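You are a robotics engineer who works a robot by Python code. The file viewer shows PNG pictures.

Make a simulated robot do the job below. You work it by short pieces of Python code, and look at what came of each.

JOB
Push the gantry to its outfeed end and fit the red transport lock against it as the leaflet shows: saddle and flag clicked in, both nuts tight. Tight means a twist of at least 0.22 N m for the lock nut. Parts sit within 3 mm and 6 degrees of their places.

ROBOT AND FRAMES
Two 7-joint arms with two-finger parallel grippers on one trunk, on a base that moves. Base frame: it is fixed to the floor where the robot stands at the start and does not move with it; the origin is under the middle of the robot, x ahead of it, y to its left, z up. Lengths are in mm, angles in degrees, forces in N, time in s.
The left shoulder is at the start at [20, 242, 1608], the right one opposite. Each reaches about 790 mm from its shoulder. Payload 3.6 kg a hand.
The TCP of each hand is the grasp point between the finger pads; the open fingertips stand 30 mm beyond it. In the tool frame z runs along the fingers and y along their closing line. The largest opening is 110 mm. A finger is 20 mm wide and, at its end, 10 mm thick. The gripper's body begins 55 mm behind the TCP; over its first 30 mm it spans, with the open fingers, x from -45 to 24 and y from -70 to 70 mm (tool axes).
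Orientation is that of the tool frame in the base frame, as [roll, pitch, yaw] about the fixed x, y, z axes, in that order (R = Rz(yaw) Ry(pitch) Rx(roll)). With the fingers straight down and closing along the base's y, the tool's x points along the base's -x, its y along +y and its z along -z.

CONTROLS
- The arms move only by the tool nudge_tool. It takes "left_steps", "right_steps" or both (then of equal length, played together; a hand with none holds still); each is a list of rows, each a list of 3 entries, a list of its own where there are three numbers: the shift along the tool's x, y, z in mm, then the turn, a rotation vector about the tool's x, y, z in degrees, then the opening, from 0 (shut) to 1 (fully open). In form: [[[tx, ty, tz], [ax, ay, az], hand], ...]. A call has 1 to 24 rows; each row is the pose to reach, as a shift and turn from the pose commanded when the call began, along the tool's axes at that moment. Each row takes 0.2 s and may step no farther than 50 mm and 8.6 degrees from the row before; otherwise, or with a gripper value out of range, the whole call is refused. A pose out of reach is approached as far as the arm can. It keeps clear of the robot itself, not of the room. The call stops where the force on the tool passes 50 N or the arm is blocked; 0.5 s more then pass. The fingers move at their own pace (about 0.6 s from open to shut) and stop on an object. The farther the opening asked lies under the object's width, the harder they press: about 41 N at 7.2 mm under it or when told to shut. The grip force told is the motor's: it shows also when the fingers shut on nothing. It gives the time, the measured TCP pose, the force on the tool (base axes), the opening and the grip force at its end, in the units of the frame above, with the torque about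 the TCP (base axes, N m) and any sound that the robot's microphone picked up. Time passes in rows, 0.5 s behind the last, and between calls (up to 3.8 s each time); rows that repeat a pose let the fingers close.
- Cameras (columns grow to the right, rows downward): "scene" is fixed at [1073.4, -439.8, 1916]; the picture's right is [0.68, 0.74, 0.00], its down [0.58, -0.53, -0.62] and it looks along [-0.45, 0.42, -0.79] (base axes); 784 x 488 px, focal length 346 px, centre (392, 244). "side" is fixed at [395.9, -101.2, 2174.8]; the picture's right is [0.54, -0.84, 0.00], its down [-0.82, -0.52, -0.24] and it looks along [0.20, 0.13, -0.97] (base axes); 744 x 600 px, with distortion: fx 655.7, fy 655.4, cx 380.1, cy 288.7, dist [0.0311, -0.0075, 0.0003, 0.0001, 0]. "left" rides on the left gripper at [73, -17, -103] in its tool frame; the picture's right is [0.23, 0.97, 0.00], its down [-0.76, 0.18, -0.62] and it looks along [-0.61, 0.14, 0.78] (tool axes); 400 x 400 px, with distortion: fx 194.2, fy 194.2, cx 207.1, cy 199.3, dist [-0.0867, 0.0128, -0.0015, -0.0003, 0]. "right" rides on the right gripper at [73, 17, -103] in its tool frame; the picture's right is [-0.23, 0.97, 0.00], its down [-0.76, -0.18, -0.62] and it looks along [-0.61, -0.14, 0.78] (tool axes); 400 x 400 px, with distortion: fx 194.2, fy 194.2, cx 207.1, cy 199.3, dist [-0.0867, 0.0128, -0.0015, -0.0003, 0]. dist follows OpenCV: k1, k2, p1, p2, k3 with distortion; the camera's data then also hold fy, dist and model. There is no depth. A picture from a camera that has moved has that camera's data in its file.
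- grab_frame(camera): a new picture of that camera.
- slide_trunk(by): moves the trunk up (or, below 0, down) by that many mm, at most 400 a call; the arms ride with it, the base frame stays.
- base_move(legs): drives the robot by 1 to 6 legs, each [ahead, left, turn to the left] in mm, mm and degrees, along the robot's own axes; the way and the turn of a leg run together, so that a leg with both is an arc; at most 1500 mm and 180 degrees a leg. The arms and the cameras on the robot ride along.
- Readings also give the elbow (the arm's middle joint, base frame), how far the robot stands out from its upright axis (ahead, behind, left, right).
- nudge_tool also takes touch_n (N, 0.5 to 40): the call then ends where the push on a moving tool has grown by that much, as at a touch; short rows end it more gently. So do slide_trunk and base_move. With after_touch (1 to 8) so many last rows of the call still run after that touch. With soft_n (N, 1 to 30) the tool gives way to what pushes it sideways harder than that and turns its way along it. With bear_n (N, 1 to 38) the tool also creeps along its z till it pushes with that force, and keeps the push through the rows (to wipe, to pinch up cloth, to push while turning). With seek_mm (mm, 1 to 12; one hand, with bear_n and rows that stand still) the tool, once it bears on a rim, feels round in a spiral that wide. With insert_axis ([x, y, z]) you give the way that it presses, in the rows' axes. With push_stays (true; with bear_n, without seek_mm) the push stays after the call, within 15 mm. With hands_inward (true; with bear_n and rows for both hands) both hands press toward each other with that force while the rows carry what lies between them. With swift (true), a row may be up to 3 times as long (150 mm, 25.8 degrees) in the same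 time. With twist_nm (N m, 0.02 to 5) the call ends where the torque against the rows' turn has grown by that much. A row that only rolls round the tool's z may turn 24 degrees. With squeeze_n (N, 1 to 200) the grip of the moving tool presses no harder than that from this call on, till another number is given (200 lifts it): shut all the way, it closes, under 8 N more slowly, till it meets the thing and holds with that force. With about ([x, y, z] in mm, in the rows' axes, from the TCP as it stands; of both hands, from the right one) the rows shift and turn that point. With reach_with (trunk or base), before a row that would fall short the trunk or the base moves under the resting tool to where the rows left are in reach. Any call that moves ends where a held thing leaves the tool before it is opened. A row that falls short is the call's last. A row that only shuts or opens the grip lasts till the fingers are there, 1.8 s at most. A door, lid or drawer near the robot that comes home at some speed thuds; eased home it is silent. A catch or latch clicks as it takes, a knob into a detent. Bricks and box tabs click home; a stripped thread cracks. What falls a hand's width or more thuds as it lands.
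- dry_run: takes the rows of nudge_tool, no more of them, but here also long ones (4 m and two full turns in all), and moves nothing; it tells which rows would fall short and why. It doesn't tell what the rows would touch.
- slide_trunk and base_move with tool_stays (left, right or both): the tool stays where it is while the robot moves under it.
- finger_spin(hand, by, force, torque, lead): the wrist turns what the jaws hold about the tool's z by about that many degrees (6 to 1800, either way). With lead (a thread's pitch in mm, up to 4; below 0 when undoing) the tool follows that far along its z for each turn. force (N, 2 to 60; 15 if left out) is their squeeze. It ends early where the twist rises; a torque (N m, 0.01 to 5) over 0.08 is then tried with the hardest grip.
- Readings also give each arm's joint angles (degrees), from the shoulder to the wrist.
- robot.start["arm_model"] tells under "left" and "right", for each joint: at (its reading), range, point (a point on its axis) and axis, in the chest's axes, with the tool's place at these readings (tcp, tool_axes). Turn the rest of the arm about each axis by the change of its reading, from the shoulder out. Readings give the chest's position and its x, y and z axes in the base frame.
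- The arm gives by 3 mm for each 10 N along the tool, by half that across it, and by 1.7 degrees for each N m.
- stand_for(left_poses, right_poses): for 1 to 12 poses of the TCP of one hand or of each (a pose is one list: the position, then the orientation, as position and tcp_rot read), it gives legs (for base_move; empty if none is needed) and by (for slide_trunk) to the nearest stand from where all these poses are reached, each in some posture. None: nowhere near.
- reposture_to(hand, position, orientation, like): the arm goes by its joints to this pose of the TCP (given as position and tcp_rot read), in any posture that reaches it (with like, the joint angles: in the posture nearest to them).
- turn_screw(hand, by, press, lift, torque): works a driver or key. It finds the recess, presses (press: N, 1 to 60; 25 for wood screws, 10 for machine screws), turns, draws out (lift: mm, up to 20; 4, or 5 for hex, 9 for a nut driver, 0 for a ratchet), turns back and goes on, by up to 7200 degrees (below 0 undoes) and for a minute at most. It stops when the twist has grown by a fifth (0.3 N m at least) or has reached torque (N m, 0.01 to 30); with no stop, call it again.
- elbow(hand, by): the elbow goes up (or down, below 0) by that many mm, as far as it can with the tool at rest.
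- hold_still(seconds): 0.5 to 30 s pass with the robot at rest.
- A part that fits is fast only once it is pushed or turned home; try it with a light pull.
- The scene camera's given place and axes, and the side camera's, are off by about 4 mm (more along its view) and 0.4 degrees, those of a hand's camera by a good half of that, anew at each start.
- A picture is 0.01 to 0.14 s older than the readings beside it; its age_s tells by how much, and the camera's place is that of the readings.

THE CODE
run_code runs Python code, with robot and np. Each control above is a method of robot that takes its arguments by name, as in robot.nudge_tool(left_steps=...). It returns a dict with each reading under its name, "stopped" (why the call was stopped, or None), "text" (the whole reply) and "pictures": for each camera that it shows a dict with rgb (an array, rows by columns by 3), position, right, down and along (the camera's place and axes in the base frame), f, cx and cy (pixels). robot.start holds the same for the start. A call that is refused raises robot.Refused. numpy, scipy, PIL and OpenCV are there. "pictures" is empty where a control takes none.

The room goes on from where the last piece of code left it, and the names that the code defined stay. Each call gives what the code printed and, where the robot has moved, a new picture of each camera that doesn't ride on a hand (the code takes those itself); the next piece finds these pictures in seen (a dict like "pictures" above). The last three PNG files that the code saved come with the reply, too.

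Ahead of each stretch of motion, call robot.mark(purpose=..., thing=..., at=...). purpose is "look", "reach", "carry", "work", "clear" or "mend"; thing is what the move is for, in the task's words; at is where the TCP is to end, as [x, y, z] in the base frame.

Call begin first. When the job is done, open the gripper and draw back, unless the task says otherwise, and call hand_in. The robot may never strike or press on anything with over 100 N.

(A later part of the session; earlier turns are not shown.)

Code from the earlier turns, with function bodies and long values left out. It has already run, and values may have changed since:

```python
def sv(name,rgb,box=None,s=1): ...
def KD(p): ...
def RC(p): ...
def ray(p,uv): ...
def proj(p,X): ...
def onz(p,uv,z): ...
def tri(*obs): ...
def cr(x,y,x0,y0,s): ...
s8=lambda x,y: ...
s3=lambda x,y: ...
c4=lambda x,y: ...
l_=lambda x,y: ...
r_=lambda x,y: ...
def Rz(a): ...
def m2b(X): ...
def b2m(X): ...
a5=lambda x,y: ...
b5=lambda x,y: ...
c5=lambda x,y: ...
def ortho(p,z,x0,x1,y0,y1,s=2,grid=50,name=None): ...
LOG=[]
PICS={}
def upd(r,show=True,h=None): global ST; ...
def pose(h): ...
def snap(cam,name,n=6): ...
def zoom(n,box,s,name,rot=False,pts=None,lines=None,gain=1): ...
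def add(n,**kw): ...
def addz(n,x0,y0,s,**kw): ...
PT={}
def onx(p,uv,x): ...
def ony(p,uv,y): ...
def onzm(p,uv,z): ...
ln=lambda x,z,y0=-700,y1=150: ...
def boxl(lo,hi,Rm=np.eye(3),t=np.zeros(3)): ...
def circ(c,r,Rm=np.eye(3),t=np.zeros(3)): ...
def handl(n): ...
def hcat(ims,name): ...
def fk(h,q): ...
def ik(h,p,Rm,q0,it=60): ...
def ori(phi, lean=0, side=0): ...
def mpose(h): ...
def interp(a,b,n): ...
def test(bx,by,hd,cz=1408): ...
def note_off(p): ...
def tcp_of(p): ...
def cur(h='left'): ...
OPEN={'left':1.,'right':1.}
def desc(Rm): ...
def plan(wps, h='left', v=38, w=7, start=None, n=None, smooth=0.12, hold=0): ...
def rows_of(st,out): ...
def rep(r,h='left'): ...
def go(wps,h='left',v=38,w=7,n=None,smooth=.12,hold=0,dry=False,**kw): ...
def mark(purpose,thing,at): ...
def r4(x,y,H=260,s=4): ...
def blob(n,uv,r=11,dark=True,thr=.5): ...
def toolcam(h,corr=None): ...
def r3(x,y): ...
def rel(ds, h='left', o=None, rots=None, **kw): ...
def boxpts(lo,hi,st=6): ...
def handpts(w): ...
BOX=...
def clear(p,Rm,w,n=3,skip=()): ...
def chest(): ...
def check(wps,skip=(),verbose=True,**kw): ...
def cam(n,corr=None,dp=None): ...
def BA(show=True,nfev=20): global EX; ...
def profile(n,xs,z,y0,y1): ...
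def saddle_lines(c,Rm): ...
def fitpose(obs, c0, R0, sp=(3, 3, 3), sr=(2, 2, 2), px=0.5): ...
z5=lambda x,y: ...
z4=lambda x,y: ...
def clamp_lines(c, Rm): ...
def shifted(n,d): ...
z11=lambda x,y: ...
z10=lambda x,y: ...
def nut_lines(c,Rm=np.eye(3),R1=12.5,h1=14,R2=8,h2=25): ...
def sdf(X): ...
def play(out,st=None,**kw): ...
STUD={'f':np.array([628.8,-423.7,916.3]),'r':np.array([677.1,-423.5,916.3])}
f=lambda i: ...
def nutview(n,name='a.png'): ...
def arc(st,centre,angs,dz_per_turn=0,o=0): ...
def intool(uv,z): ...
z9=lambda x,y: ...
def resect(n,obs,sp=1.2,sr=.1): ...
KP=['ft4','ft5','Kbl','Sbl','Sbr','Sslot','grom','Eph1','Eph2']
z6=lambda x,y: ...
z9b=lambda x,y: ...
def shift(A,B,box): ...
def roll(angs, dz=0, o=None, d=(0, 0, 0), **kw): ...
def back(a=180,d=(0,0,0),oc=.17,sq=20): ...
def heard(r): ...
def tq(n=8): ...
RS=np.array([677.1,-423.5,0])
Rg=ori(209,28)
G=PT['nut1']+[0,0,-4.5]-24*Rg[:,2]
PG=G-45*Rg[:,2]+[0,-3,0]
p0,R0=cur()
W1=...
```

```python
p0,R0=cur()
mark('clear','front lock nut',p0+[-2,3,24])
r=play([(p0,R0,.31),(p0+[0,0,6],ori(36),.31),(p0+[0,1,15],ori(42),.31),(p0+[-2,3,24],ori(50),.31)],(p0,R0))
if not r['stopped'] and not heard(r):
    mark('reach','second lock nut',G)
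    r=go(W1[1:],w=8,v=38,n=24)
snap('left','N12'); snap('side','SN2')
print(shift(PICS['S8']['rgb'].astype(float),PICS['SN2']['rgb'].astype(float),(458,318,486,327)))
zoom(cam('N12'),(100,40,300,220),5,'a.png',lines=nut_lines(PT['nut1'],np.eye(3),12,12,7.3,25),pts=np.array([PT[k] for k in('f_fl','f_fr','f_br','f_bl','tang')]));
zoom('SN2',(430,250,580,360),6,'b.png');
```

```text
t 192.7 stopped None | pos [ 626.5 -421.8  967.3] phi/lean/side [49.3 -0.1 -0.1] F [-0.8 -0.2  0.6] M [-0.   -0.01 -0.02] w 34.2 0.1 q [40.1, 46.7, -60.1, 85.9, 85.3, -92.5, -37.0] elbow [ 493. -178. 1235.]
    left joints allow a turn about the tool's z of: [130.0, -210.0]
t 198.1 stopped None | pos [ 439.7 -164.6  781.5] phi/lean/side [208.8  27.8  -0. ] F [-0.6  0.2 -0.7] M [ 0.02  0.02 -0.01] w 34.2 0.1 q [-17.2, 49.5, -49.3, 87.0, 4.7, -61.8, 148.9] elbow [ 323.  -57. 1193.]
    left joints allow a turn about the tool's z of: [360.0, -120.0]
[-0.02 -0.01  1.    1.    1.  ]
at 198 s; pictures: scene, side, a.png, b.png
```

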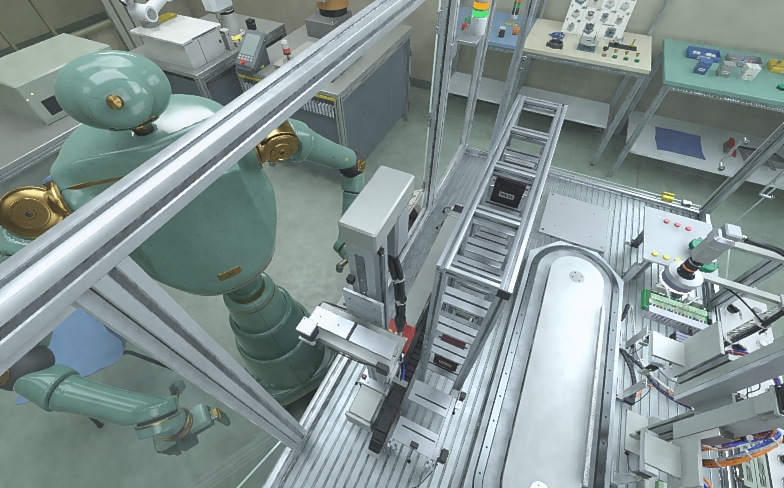

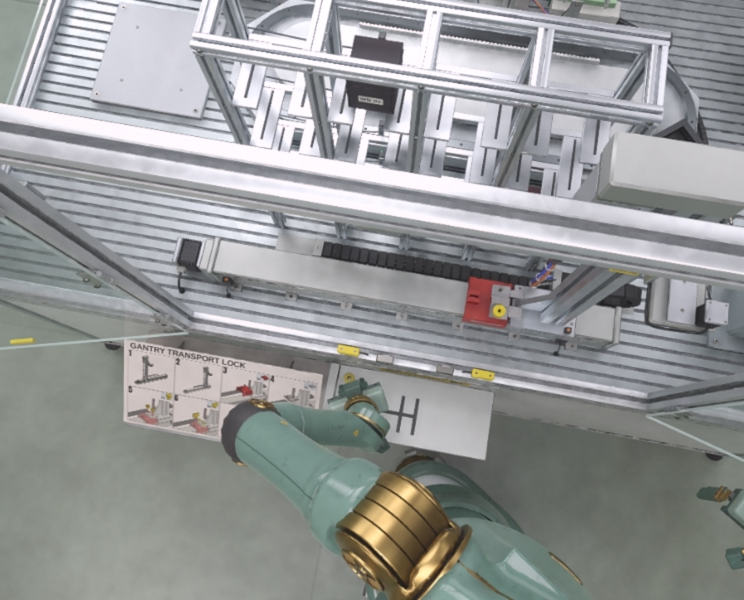

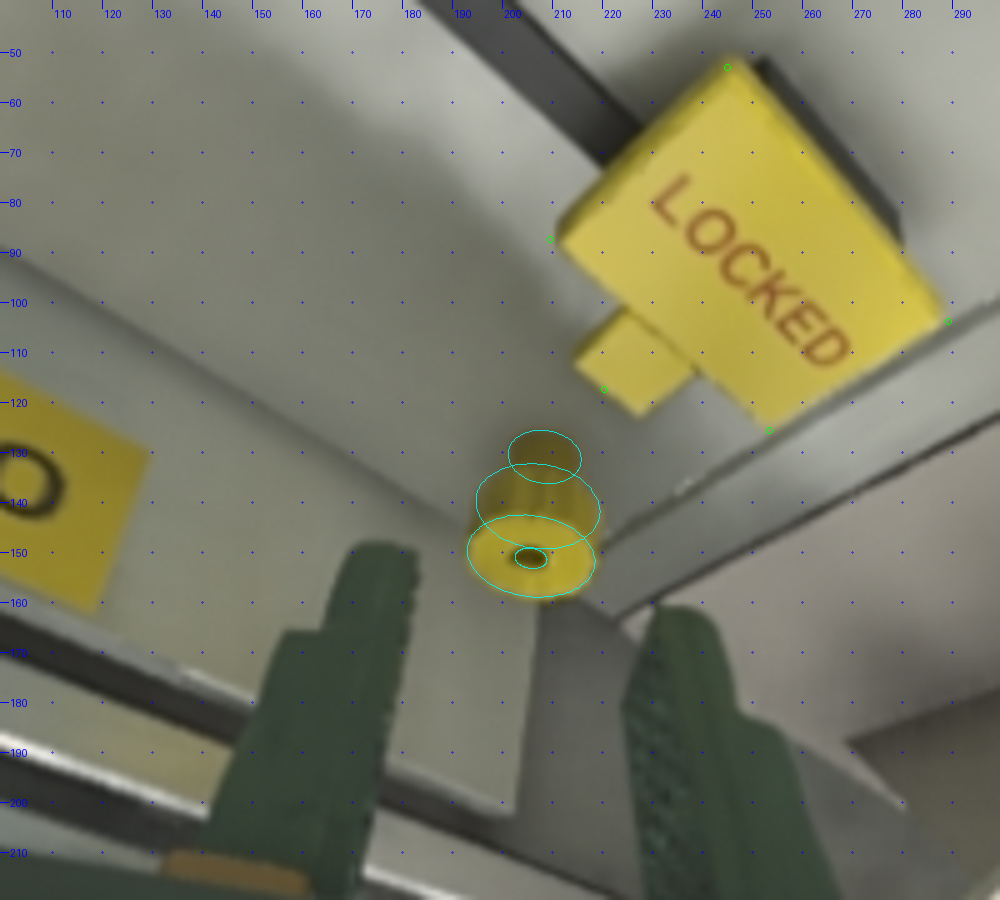

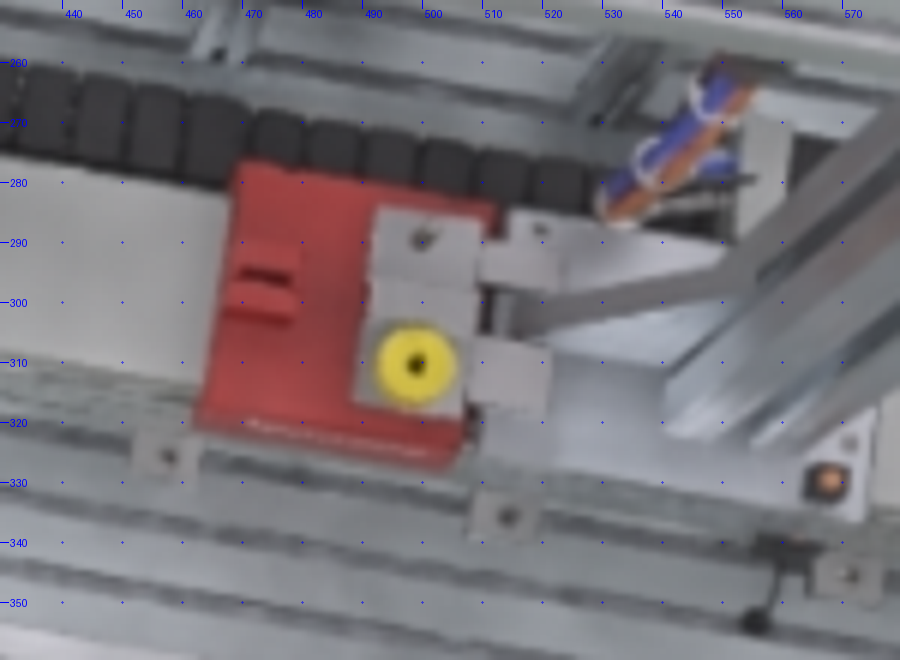

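```python
r=go([(G,Rg,.30)],v=12,touch_n=6)
snap('left','N13')
zoom(cam('N13'),(100,40,300,220),5,'a.png',lines=nut_lines(PT['nut1'],np.eye(3),12,12,7.3,25),pts=np.array([PT[k] for k in('f_fl','f_fr','f_br','f_bl','tang')]),gain=1.3);
p,Rm=cur(); print(G,Rm.T@(PT['nut1']-p))
```

```text
t 200.4 stopped None | pos [ 457.4 -153.   744.4] phi/lean/side [209.2  28.4  -0. ] F [-0.6 -0.2 -1.1] M [-0.02 -0.01  0.03] w 34.2 0.1 q [-11.4, 44.8, -52.6, 72.7, 0.9, -52.6, 147.7] elbow [ 329.  -80. 1172.]
    left joints allow a turn about the tool's z of: [360.0, -120.0]
[ 458.35 -152.47  742.28] [-1.99 -0.03 22.4 ]
at 200 s; pictures: scene, side, a.png
```

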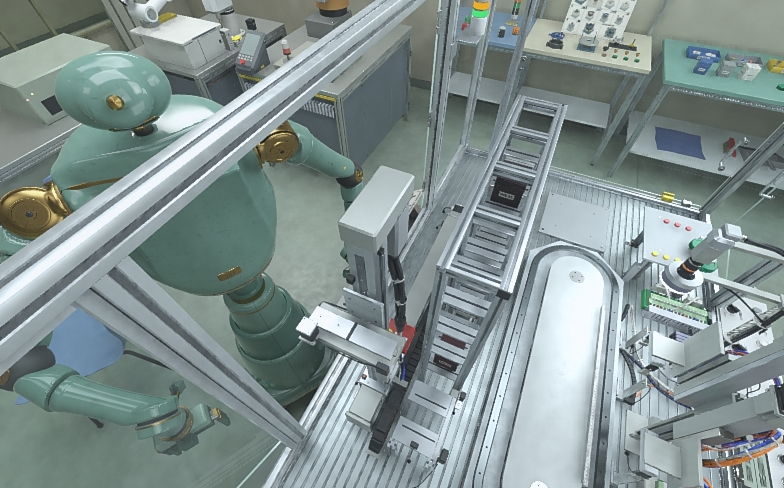

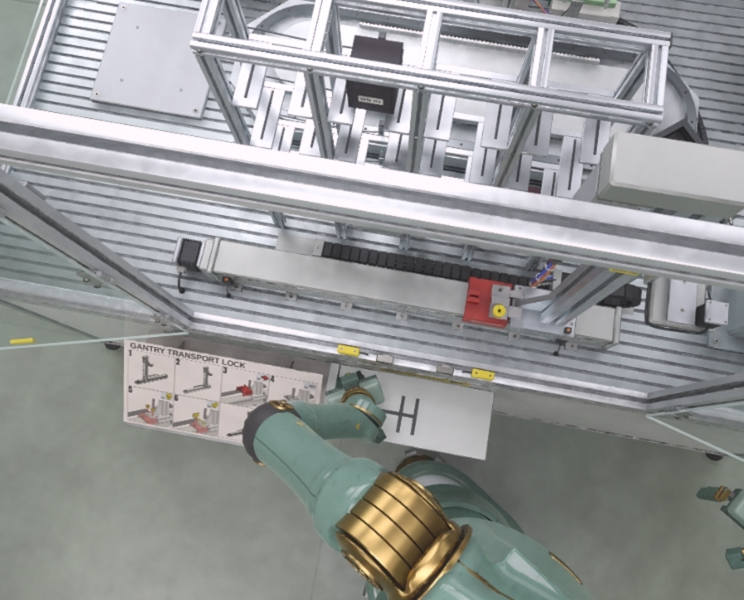

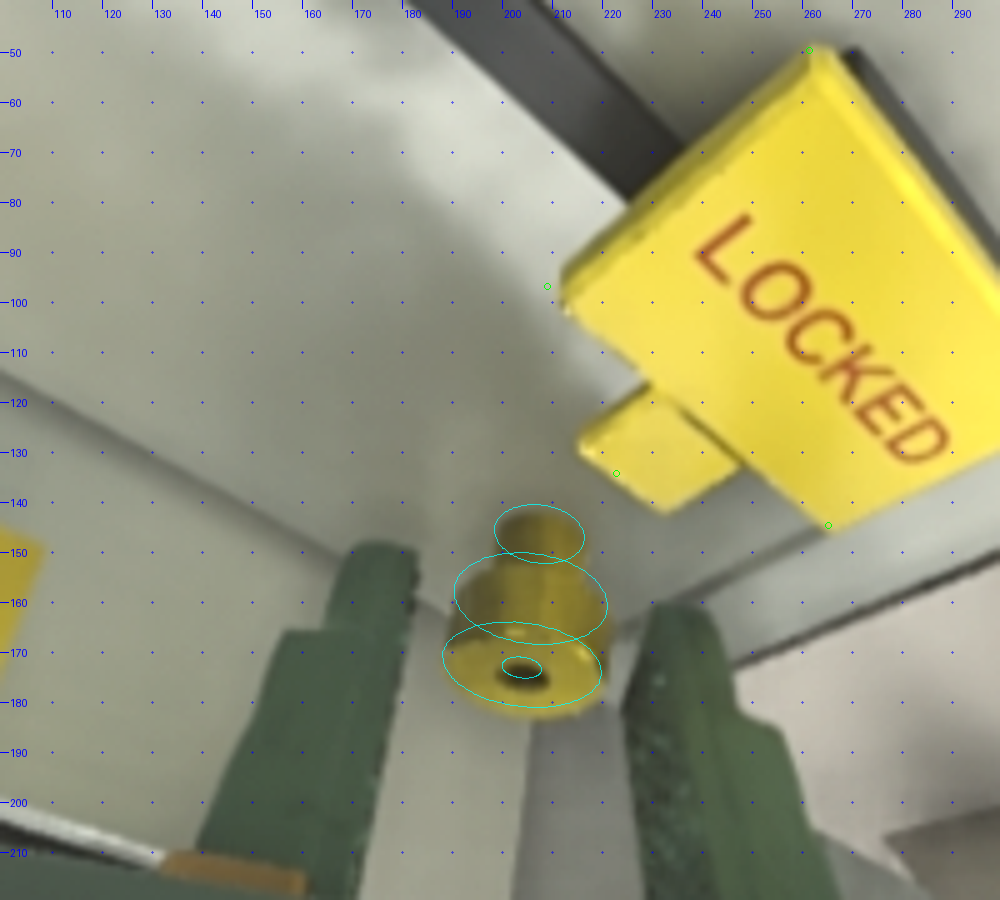

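```python
r=rel([[0,0,0]],o=0.1,squeeze_n=30)
snap('left','N14')
hcat([zoom('N13',(165,125,245,205),7,None,gain=1.5),zoom('N14',(165,125,245,205),7,None,gain=1.5)],'a.png')
Rp=ori(165,28)
def tcp_for(top,Rm,nt=np.array([-2,0,20.2])): return np.array(top,float)-Rm@nt
PP=tcp_for([677.1,-423.5,916.3+25+12],Rp)
p0,R0=cur()
W2=[(p0+[-8,-6,30],R0,None),([432,-195,860],ori(202,28),None),([485,-265,950],ori(185,28),None),([600,-370,985],ori(170,28),None),(PP,Rp,None)]
check(W2,v=34,w=6)
```

```text
t 201.2 stopped None | pos [ 457.7 -152.7  743.9] phi/lean/side [209.2  28.4  -0.1] F [0.4 0.  1. ] M [ 0.03 -0.   -0.01] w 23.6 27.5 q [-11.3, 44.7, -52.6, 72.5, 0.9, -52.5, 147.6] elbow [ 328.  -83. 1172.]
    left_mean force: [-0.17, 0.0, 0.32] | right_mean force: [0.05, 0.03, -0.08] | left joints allow a turn about the tool's z of: [360.0, -120.0]
[ 454. -155.  756.] [209.  28.  -0.] 0.1 [-13.  47. -52.  77.   2. -56. 148.] 0 [ 326.  -72. 1178.] [(16.4, 'fing', 'wall')]
[ 449. -163.  780.] [208.  28.  -0.] 0.1 [-16.  50. -51.  86.   4. -61. 149.] 0 [ 328.  -58. 1193.] [(22.0, 'fing', 'wall')]
[ 442. -174.  810.] [206.  28.  -0.] 0.1 [-18.  54. -50.  95.   7. -67. 149.] 0 [ 332.  -43. 1209.] [(28.7, 'fing', 'wall')]
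[ 438. -187.  838.] [204.  28.  -0.] 0.1 [-20.  57. -49. 103.   9. -72. 149.] 0 [ 337.  -33. 1224.] [(33.3, 'fing', 'wall')]
[ 440. -201.  865.] [200.  28.  -0.] 0.1 [-20.  60. -48. 110.  11. -76. 148.] 0 [ 346.  -27. 1237.] [(31.6, 'fing', 'latch1')]
[ 449. -218.  889.] [196.  28.   0.] 0.1 [-19.  63. -48. 116.  14. -78. 144.] 0 [ 357.  -25. 1247.] [(27.5, 'fing', 'latch1')]
[ 463. -236.  912.] [192.  28.   0.] 0.1 [-17.  65. -48. 120.  17. -80. 140.] 0 [ 369.  -25. 1256.] [(39.3, 'fing', 'latch1')]
[ 478. -254.  934.] [188.  28.   0.] 0.1 [-14.  67. -47. 123.  21. -81. 135.] 0 [ 380.  -26. 1263.] [(53.3, 'fing', 'latch1')]
[ 496. -274.  950.] [184.  28.   0.] 0.1 [-10.  67. -47. 125.  25. -82. 129.] 0 [ 389.  -31. 1264.] [(68.3, 'fing', 'latch1')]
[ 517. -294.  960.] [181.  28.   0.] 0.1 [ -5.  66. -46. 124.  30. -82. 123.] 0 [ 398.  -40. 1259.] [(77.6, 'fing', 'latch2')]
[ 540. -315.  967.] [178.  28.   0.] 0.1 [ -0.  64. -46. 122.  34. -82. 116.] 0 [ 406.  -51. 1251.] [(86.0, 'fing', 'rail')]
[ 563. -337.  974.] [175.  28.   0.] 0.1 [  5.  62. -46. 119.  38. -82. 109.] 0 [ 415.  -64. 1243.] [(79.6, 'fing', 'rail')]
[ 587. -358.  979.] [172.  28.   0.] 0.1 [ 10.  59. -46. 116.  41. -82. 103.] 0 [ 425.  -79. 1235.] [(74.2, 'fing', 'rail')]
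[ 611. -378.  980.] [169.  28.   0.] 0.1 [ 15.  56. -46. 111.  44. -81.  96.] 0 [ 434.  -97. 1225.] [(71.7, 'fing', 'rail')]
[ 636. -397.  977.] [167.  28.   0.] 0.1 [ 20.  52. -47. 104.  45. -79.  90.] 0 [ 443. -118. 1216.] [(58.0, 'fing', 'cable')]
[ 656. -413.  972.] [166.  28.   0.] 0.1 [ 23.  49. -48.  99.  46. -77.  85.] 0 [ 450. -137. 1210.] [(35.6, 'fing', 'cable')]
[ 666. -421.  970.] [165.  28.   0.] 0.1 [ 25.  48. -48.  96.  46. -76.  82.] 0 [ 454. -147. 1208.] [(25.8, 'fing', 'cable')]
every row is in reach
at 201 s; pictures: scene, side, a.png
```

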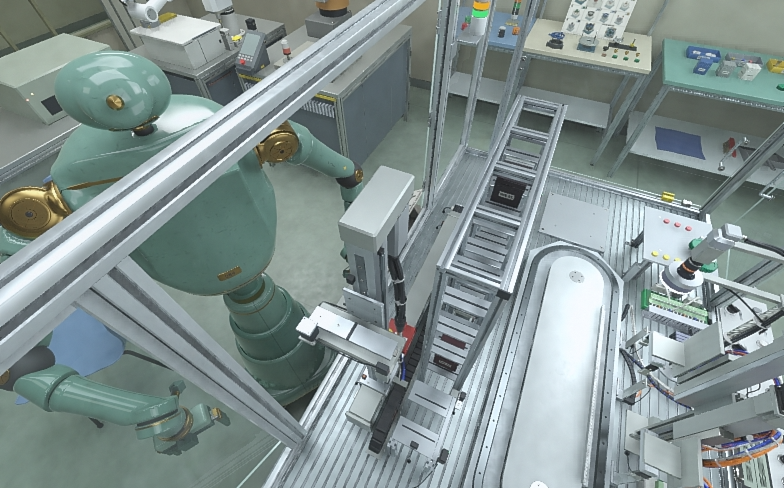

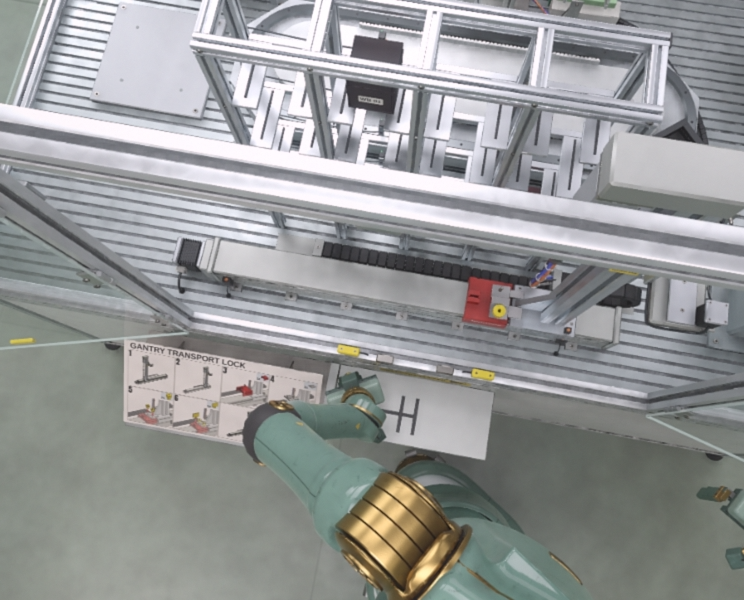

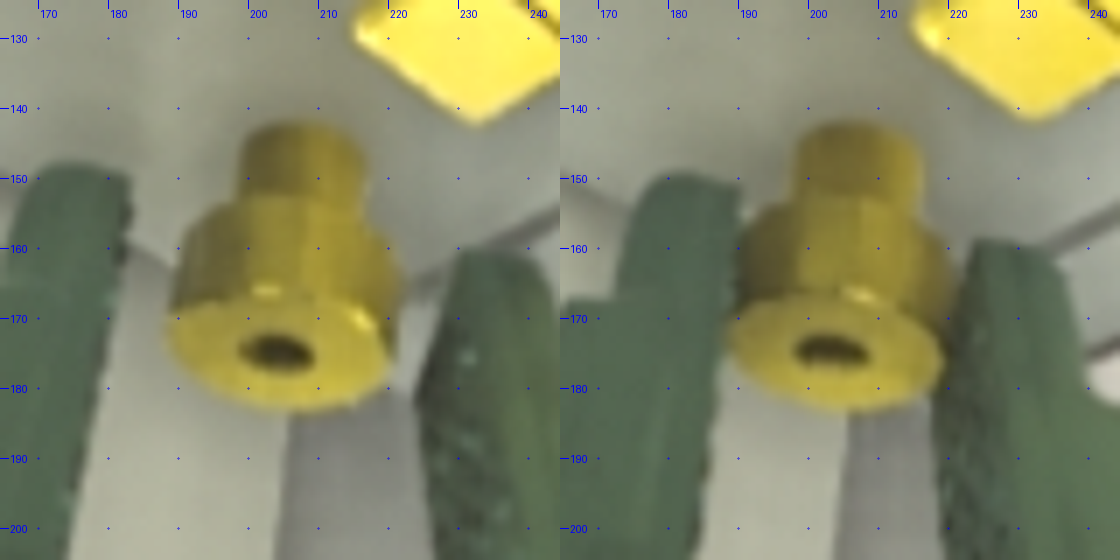

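```python
Rp=ori(172,28.3); PP=tcp_for([677.1,-423.5,916.3+25+9],Rp)
W2=[(p0+[-8,-6,30],R0,None),([432,-195,860],ori(202,28),None),([485,-265,950],ori(188,28),None),([610,-378,987],ori(176,28),None),(PP,Rp,None)]
mark('carry','second lock nut',tcp_for([677.1,-423.5,929],Rp))
r=go(W2,v=30,w=6)
snap('left','N15'); snap('side','SN3')
zoom(cam('N15'),(100,40,300,220),5,'a.png',pts=np.array([PT[k] for k in KP]+[STUD['r'],[628.8,-423.5,923]]),gain=1.2);
zoom(cam('N15'),(170,110,240,190),12,'b.png',gain=1.3);
```

```text
t 205.4 stopped None | pos [ 667.  -421.2  965.5] phi/lean/side [172.   28.4   0.4] F [ 0.1 -0.1 -0.7] M [ 0.02 -0.01  0.  ] w 23.6 26.7 q [24.5, 45.3, -47.2, 94.3, 44.5, -79.5, 89.4] elbow [ 447. -157. 1199.]
    left joints allow a turn about the tool's z of: [300.0, -140.0]
at 205 s; pictures: scene, side, a.png, b.png
```

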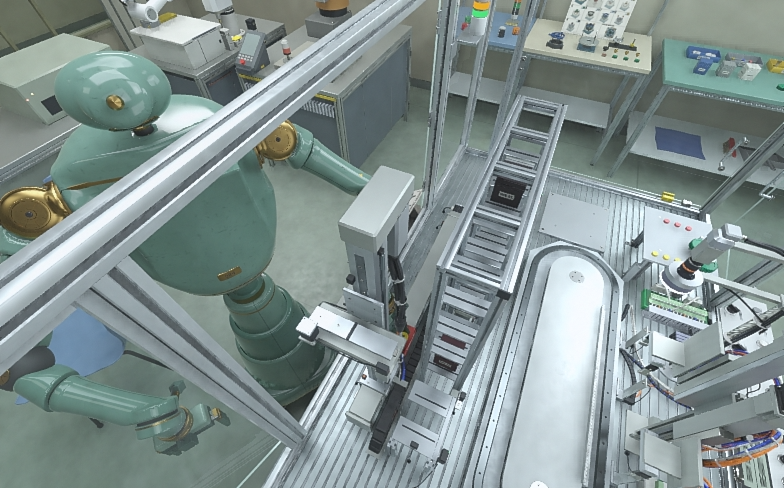

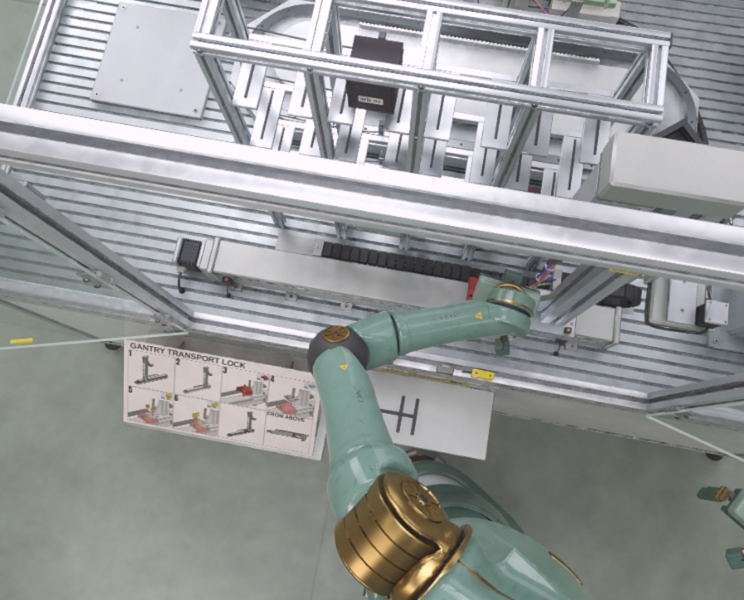

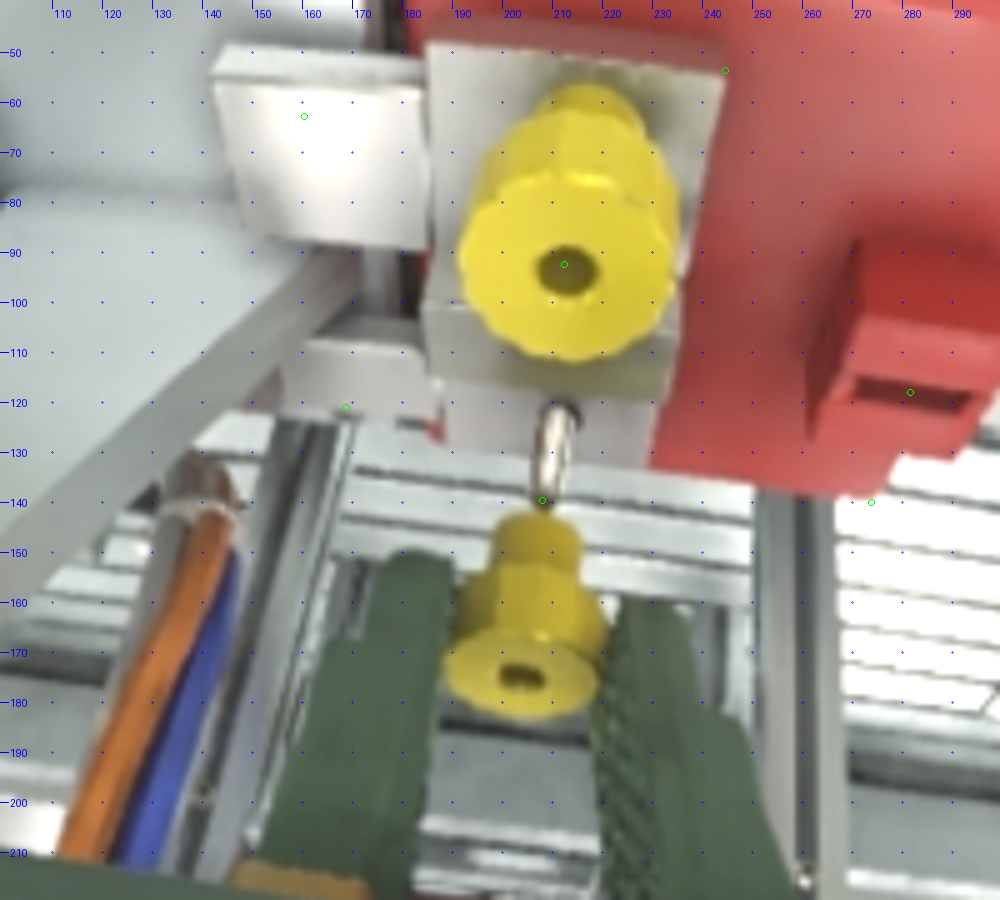

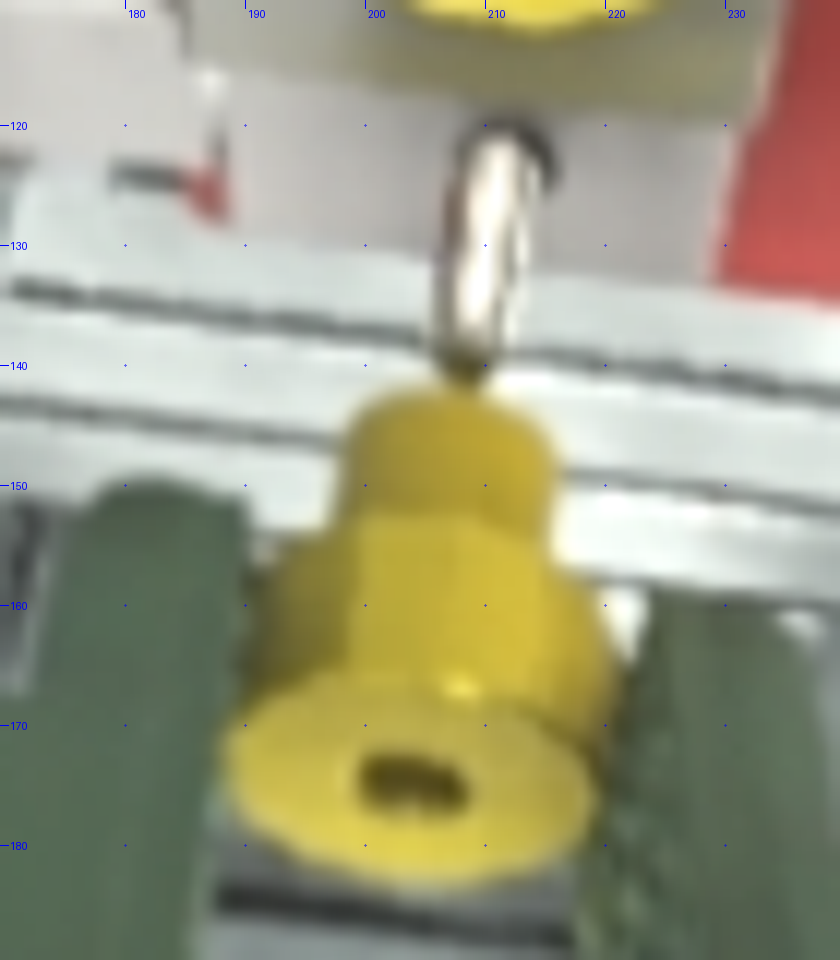

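```python
t=resect('N15',[(PT['Kbl'],(244.8,54.7)),(PT['Sslot'],(281.5,118.6)),(np.array([628.8,-423.5,923]),(213,93.8)),(np.array([677.1,-423.5,916.3]),(208.4,140.0)),(np.array([677.1,-423.5,897.8]),(210.9,122.5))]); print(t)
p,Rm=cur()
for z in (18,19,20,21,22):
    nt=intool((203.8,174.9),z); up=Rg.T@[0,0,1.]; up=ori(209.2,28.4).T@[0,0,1.]
    tc=toolcam('left'); e=proj(tc,np.array([nt+[0,12,0],nt-[0,12,0]]))
    print(z,nt.round(2),'top',(t+Rm@nt).round(1),'bot',(t+Rm@(nt-25*up)).round(1),'width px',np.linalg.norm(e[0]-e[1]).round(2),proj(tc,nt-25*up))
# triangulate the nut top from the two tray pictures
def tri(obs):
    A=np.zeros((3,3));b=np.zeros(3)
    for n,uv in obs:
        o,d=ray(cam(n),uv); d=d/np.linalg.norm(d); M=np.eye(3)-np.outer(d,d); A+=M; b+=M@o
    return b2m(np.linalg.solve(A,b))
nt=intool((203.8,174.9),20)
zoom(cam('N15'),(170,110,240,190),12,'b.png',gain=1.3,lines=nut_lines(t+Rm@nt,np.eye(3),12.2,12,7.3,25)+circ([0,0,0],3,np.eye(3),np.array([677.1,-423.5,916.3]))+circ([0,0,0],3,np.eye(3),np.array([677.1,-423.5,897.8])));
zoom(cam('N15'),(0,0,400,260),3,'a.png',pts=np.array([PT[k] for k in KP]));
```

```text
res [ 0.1  0.1  0.1 -0.  -0.1 -0.4 -0.  -0.  -0.1  0.7] dp [-0.87 -0.27  0.43]
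[ 666.08 -421.48  965.88]
18 [-0.9  -0.32 18.  ] top [ 675.3 -423.2  950.5] bot [ 675.2 -423.4  925.5] width px 32.79 [207.45 147.53]
19 [-1.49 -0.19 19.  ] top [ 676.3 -423.2  949.9] bot [ 676.2 -423.4  924.9] width px 32.53 [207.42 147.74]
20 [-2.09 -0.07 20.  ] top [ 677.3 -423.3  949.3] bot [ 677.2 -423.4  924.3] width px 32.26 [207.39 147.94]
21 [-2.69  0.05 21.  ] top [ 678.3 -423.3  948.7] bot [ 678.3 -423.4  923.7] width px 32.01 [207.36 148.14]
22 [-3.29  0.18 22.  ] top [ 679.3 -423.3  948.1] bot [ 679.3 -423.5  923.1] width px 31.75 [207.34 148.34]
at 205 s; pictures: b.png, a.png
```

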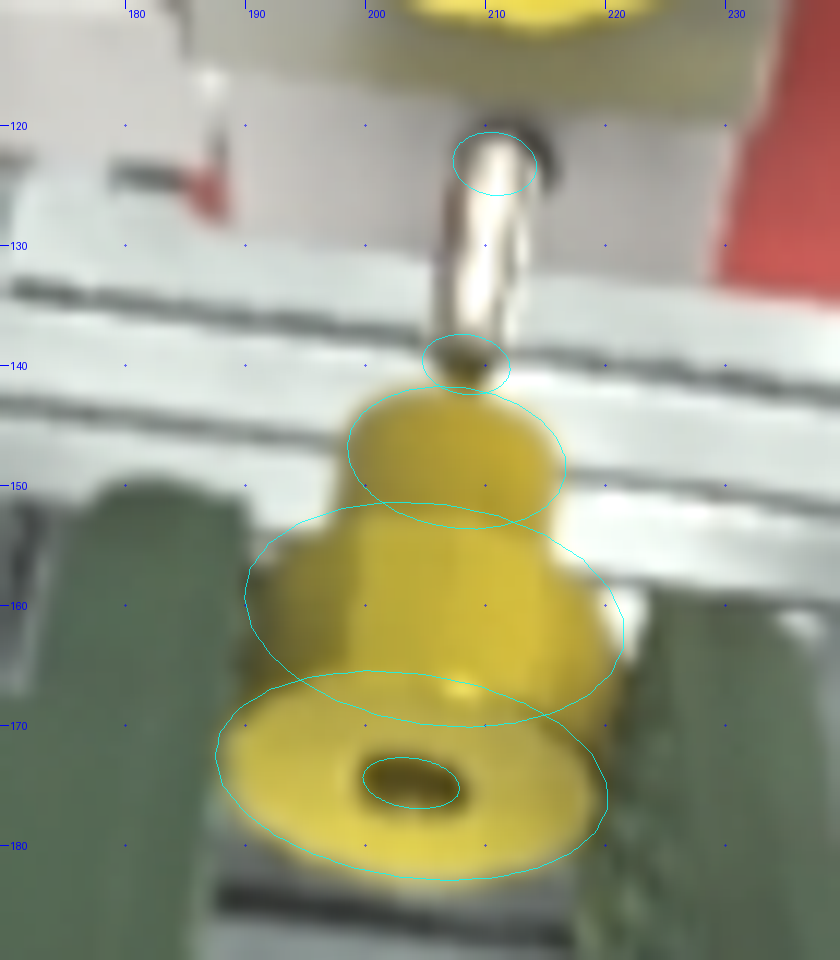

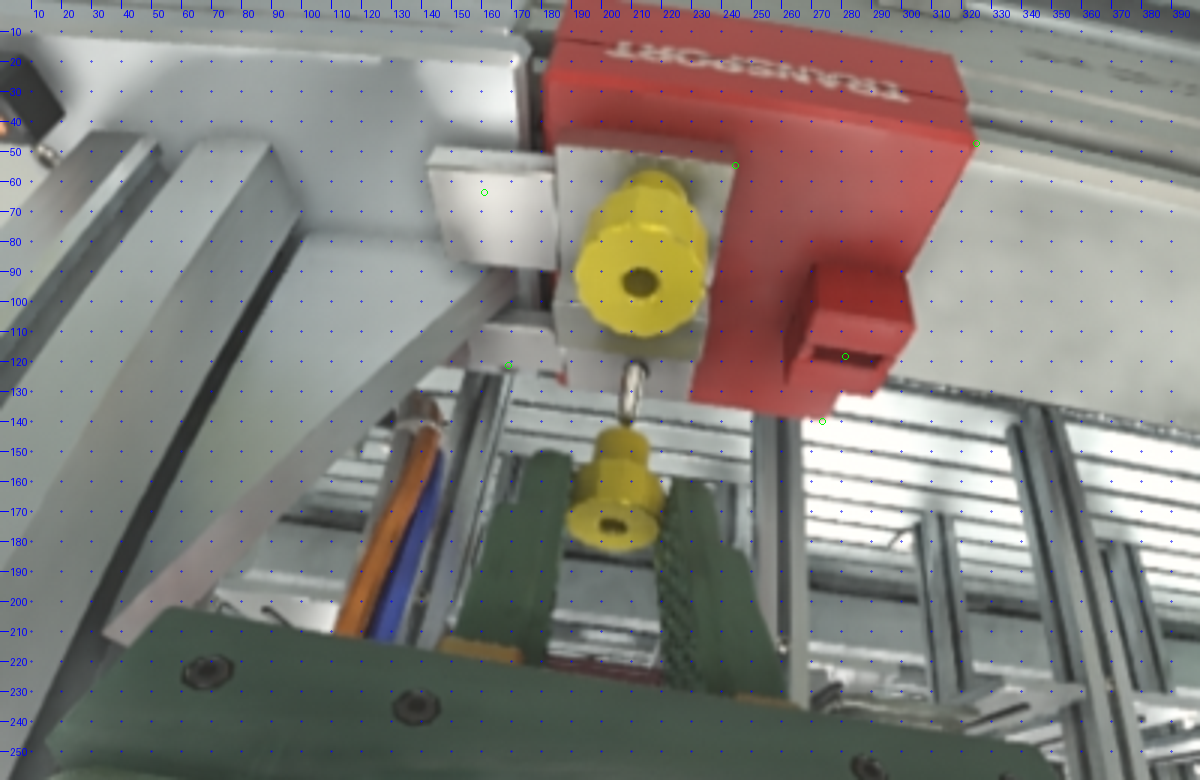

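```python
zs=[2,4.5,7,9,11,13,15,16.5,18,19,20,21,22,23]
r=rel([[0,min(.4,.15*(i+1)),-z] for i,z in enumerate(zs)],touch_n=3)
snap('left','N16')
zoom(cam('N16'),(100,40,300,220),5,'a.png',pts=np.array([PT[k] for k in KP]+[[677.1,-423.5,897.8],[628.8,-423.5,923]]),gain=1.2);
```

```text
t 206.7 stopped stopped in row 4 (left hand): the force on the tool changed by as much as was asked; the commanded pose now lies on the row's line, as far along as the tool got | pos [ 667.5 -420.8  960. ] phi/lean/side [172.   28.4   0.5] F [-1.  -0.   0.7] M [0.01 0.01 0.01] w 23.6 27.6 q [24.2, 45.0, -47.3, 93.5, 43.8, -78.6, 89.2] elbow [ 451. -156. 1200.]
    left joints allow a turn about the tool's z of: [300.0, -140.0] | stopped in row 4 (left hand): the force on the tool changed by as much as was asked; the commanded pose now lies on the row's line, as far along as the tool got
at 207 s; pictures: scene, side, a.png
```

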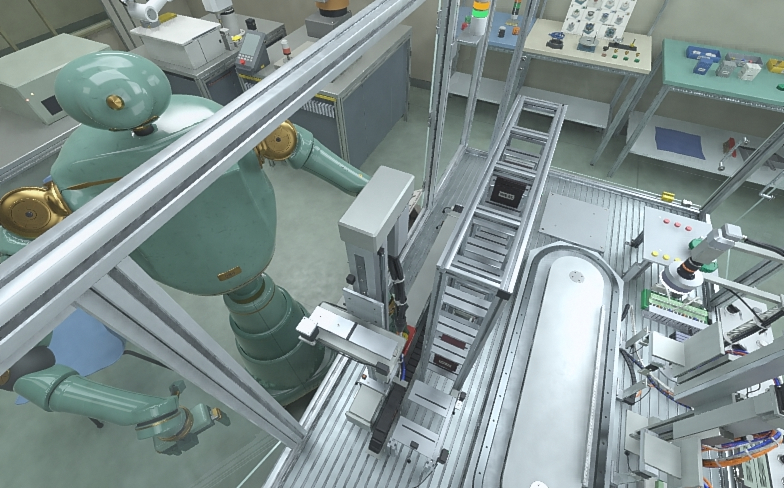

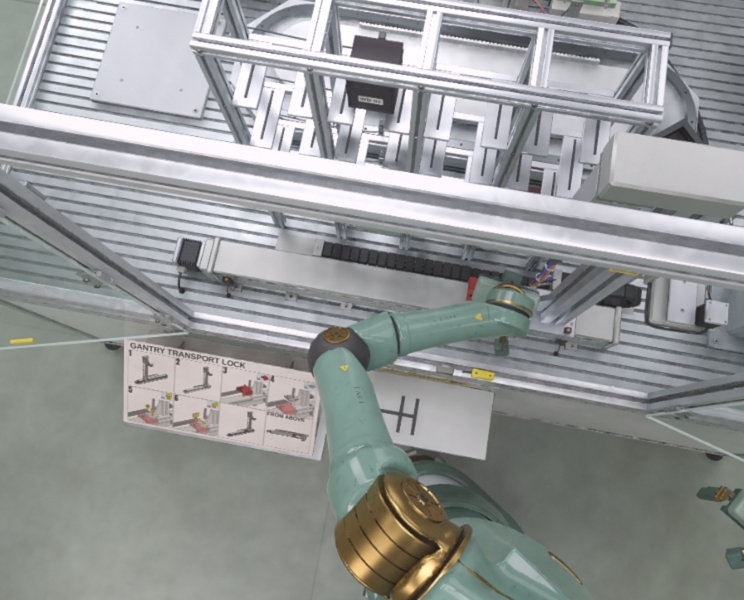

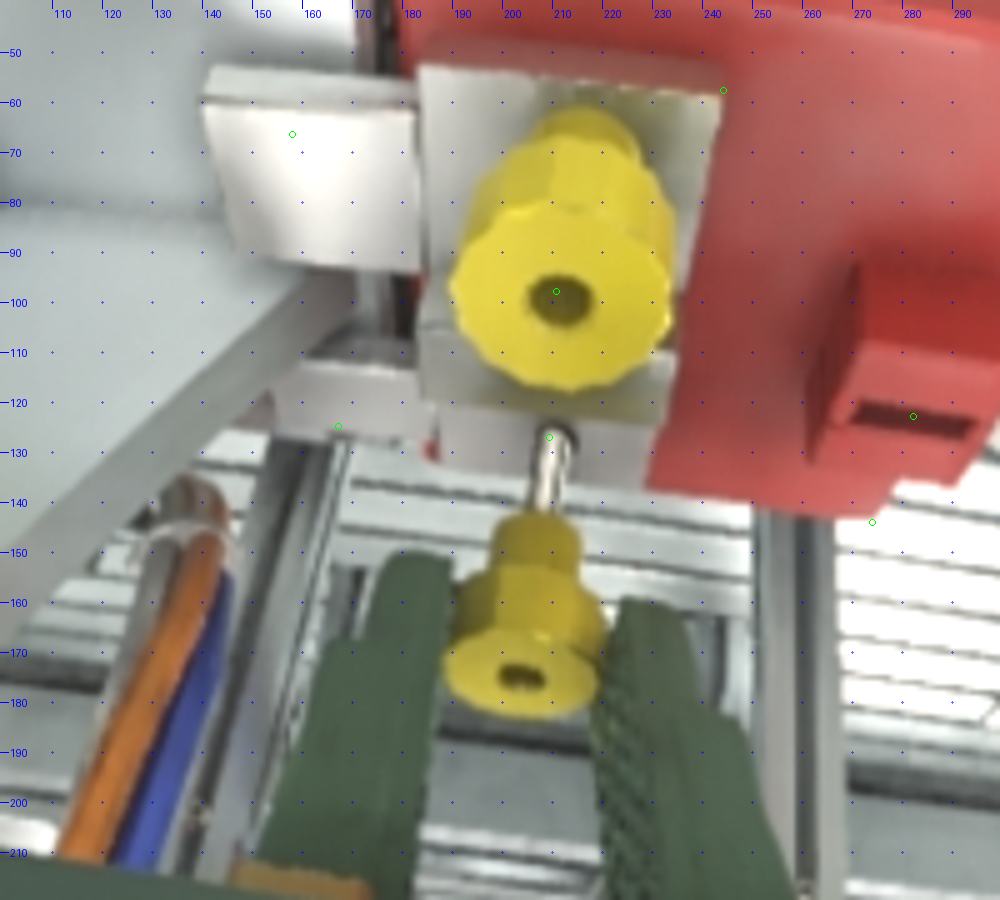

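```python
for l in LOG:
    if 'clock' in l and 95<l['clock']<125: print(l['clock'],b2m(l['left_position']).round(1),b2m(l['left_contact_force']).round(1),l['left_gripper_width'],(l['stopped'] or '')[:70])
t=resect('N16',[(PT['Kbl'],(244.6,58.8)),(PT['Sslot'],(282,123.4)),(np.array([628.8,-423.5,923]),(211.7,99.6)),(np.array([677.1,-423.5,897.8]),(210.0,127.6))]); print(t)
p,Rm=cur()
for z in (18,20,22): 
    nt=intool((203.8,174.9),z); print(z,(t+Rm@(nt-25*up)).round(1))
hcat([zoom(cam('N15'),(185,110,235,190),11,None,gain=1.1),zoom(cam('N16'),(185,110,235,190),11,None,gain=1.1)],'a.png')
```

```text
res [ 0.   0.2  0.2  0.2 -0.2 -0.6 -0.1 -0. ] dp [-0.86 -0.39  0.22]
[ 666.67 -421.21  960.21]
18 [ 675.9 -423.1  919.8]
20 [ 677.9 -423.2  918.6]
22 [ 679.9 -423.2  917.4]
at 207 s; pictures: a.png
```

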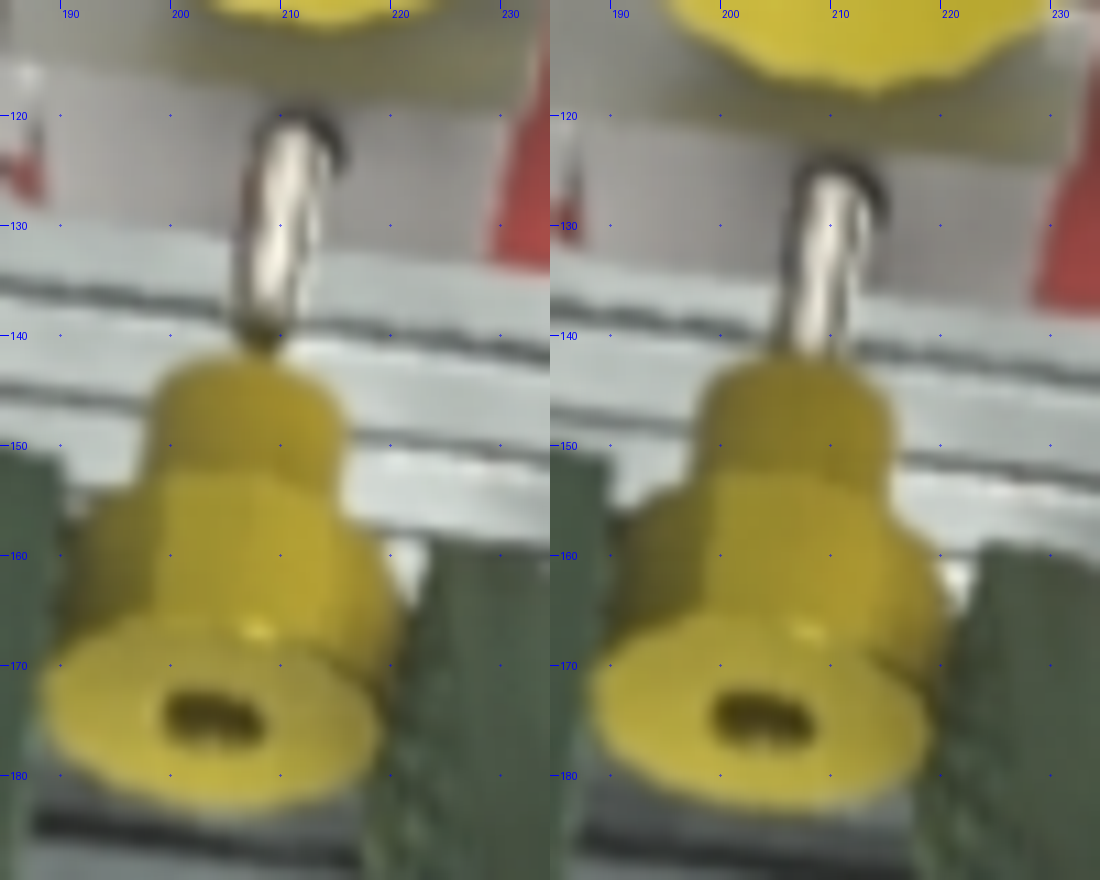

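```python
def yel(n):
    im=PICS[n]['rgb'].astype(float); R_,G_,B_=im[...,0],im[...,1],im[...,2]
    return (np.minimum(R_,G_)-B_)
def nutpts(top,Rn,a,Rc=12.42,h1=12,R2=7.3,h2=25):
    an=np.radians(a+30*np.arange(12)); ring=np.c_[np.cos(an),np.sin(an),0*an]
    an2=np.linspace(0,2*np.pi,24); r2=np.c_[np.cos(an2),np.sin(an2),0*an2]
    A=np.vstack([ring*Rc,ring*Rc-[0,0,h1]]); B=np.vstack([r2*R2-[0,0,h1],r2*R2-[0,0,h2]])
    return A@Rn.T+top,B@Rn.T+top
ims=[]
for z in (19,21,23):
    nt=intool((203.8,174.9),z); A,B=nutpts(t+Rm@nt,np.eye(3),172+15)
    ims.append(zoom(cam('N16'),(182,135,227,190),9,None,gain=1.2,lines=[np.vstack([A[:12],A[:1]]),np.vstack([A[12:],A[12:13]]),B[24:]]))
hcat(ims,'a.png')
A,B=nutpts(np.array([628.8,-423.5,923]),np.eye(3),34.4+15+7)
zoom(cam('N16'),(180,55,245,125),12,'b.png',lines=[np.vstack([A[:12],A[:1]]),np.vstack([A[12:],A[12:13]]),B[24:]]);
print([ (type(l),list(l)[:6]) for l in LOG[-1:]])
```

```text
[(<class 'dict'>, ['stopped', 'text', 'clock', 'left_position', 'left_tcp_rot', 'left_contact_force'])]
at 207 s; pictures: a.png, b.png
```

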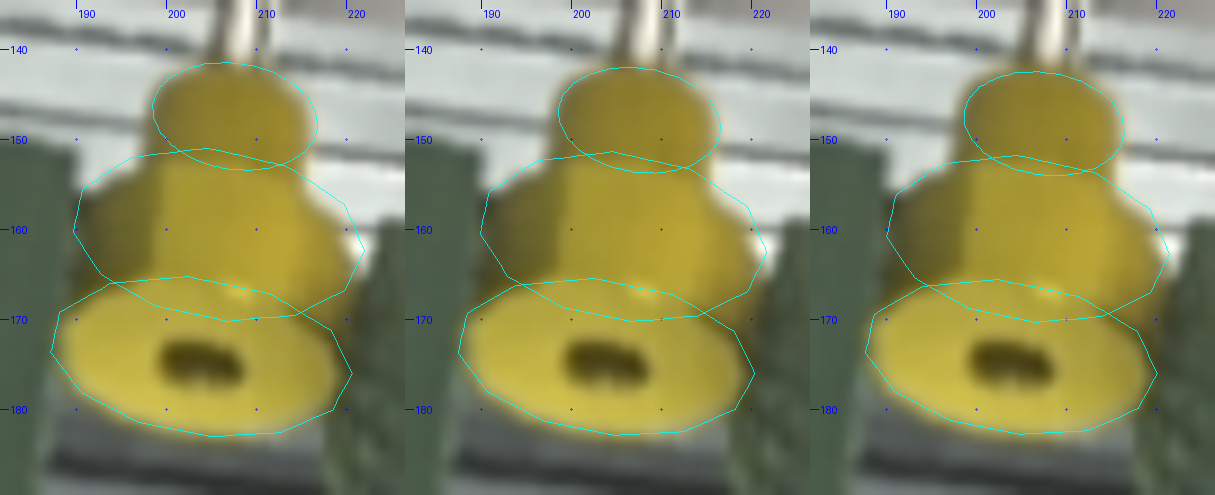

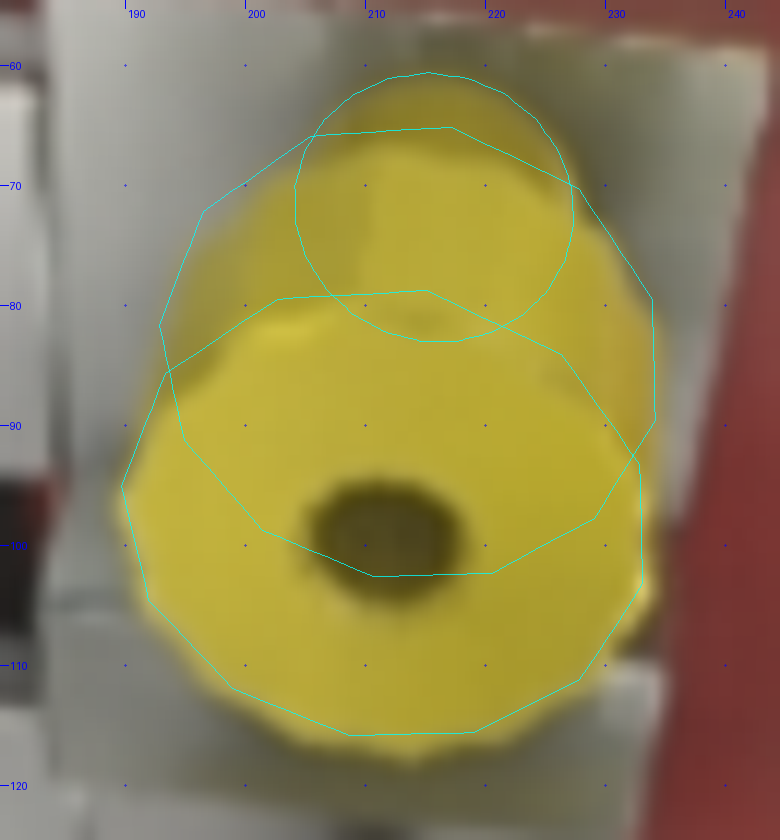

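```python
ds=[[-1.2,0,.6],[-2.3,0,.2]]+[[-2.3,0,-z] for z in (1,2.5,4,6,8,10,11.5,12.5,13.5,14.5,15.5,16.5)]
r=rel(ds,touch_n=4)
snap('left','N17')
zoom(cam('N17'),(100,40,300,220),5,'a.png',pts=np.array([PT[k] for k in KP]+[[677.1,-423.5,897.8],[628.8,-423.5,923]]),gain=1.2);
```

```text
t 210.3 stopped stopped in row 14 (left hand): the force on the tool changed by as much as was asked; the commanded pose now lies on the row's line, as far along as the tool got | pos [ 663.6 -421.2  946. ] phi/lean/side [172.   28.5   0.4] F [ 1.7 -2.1  1.3] M [-0.03  0.01 -0.03] w 23.6 27.2 q [23.3, 44.1, -47.8, 91.8, 41.5, -76.3, 88.8] elbow [ 445. -161. 1195.]
    left joints allow a turn about the tool's z of: [310.0, -140.0] | stopped in row 14 (left hand): the force on the tool changed by as much as was asked; the commanded pose now lies on the row's line, as far along as the tool got
at 210 s; pictures: scene, side, a.png
```

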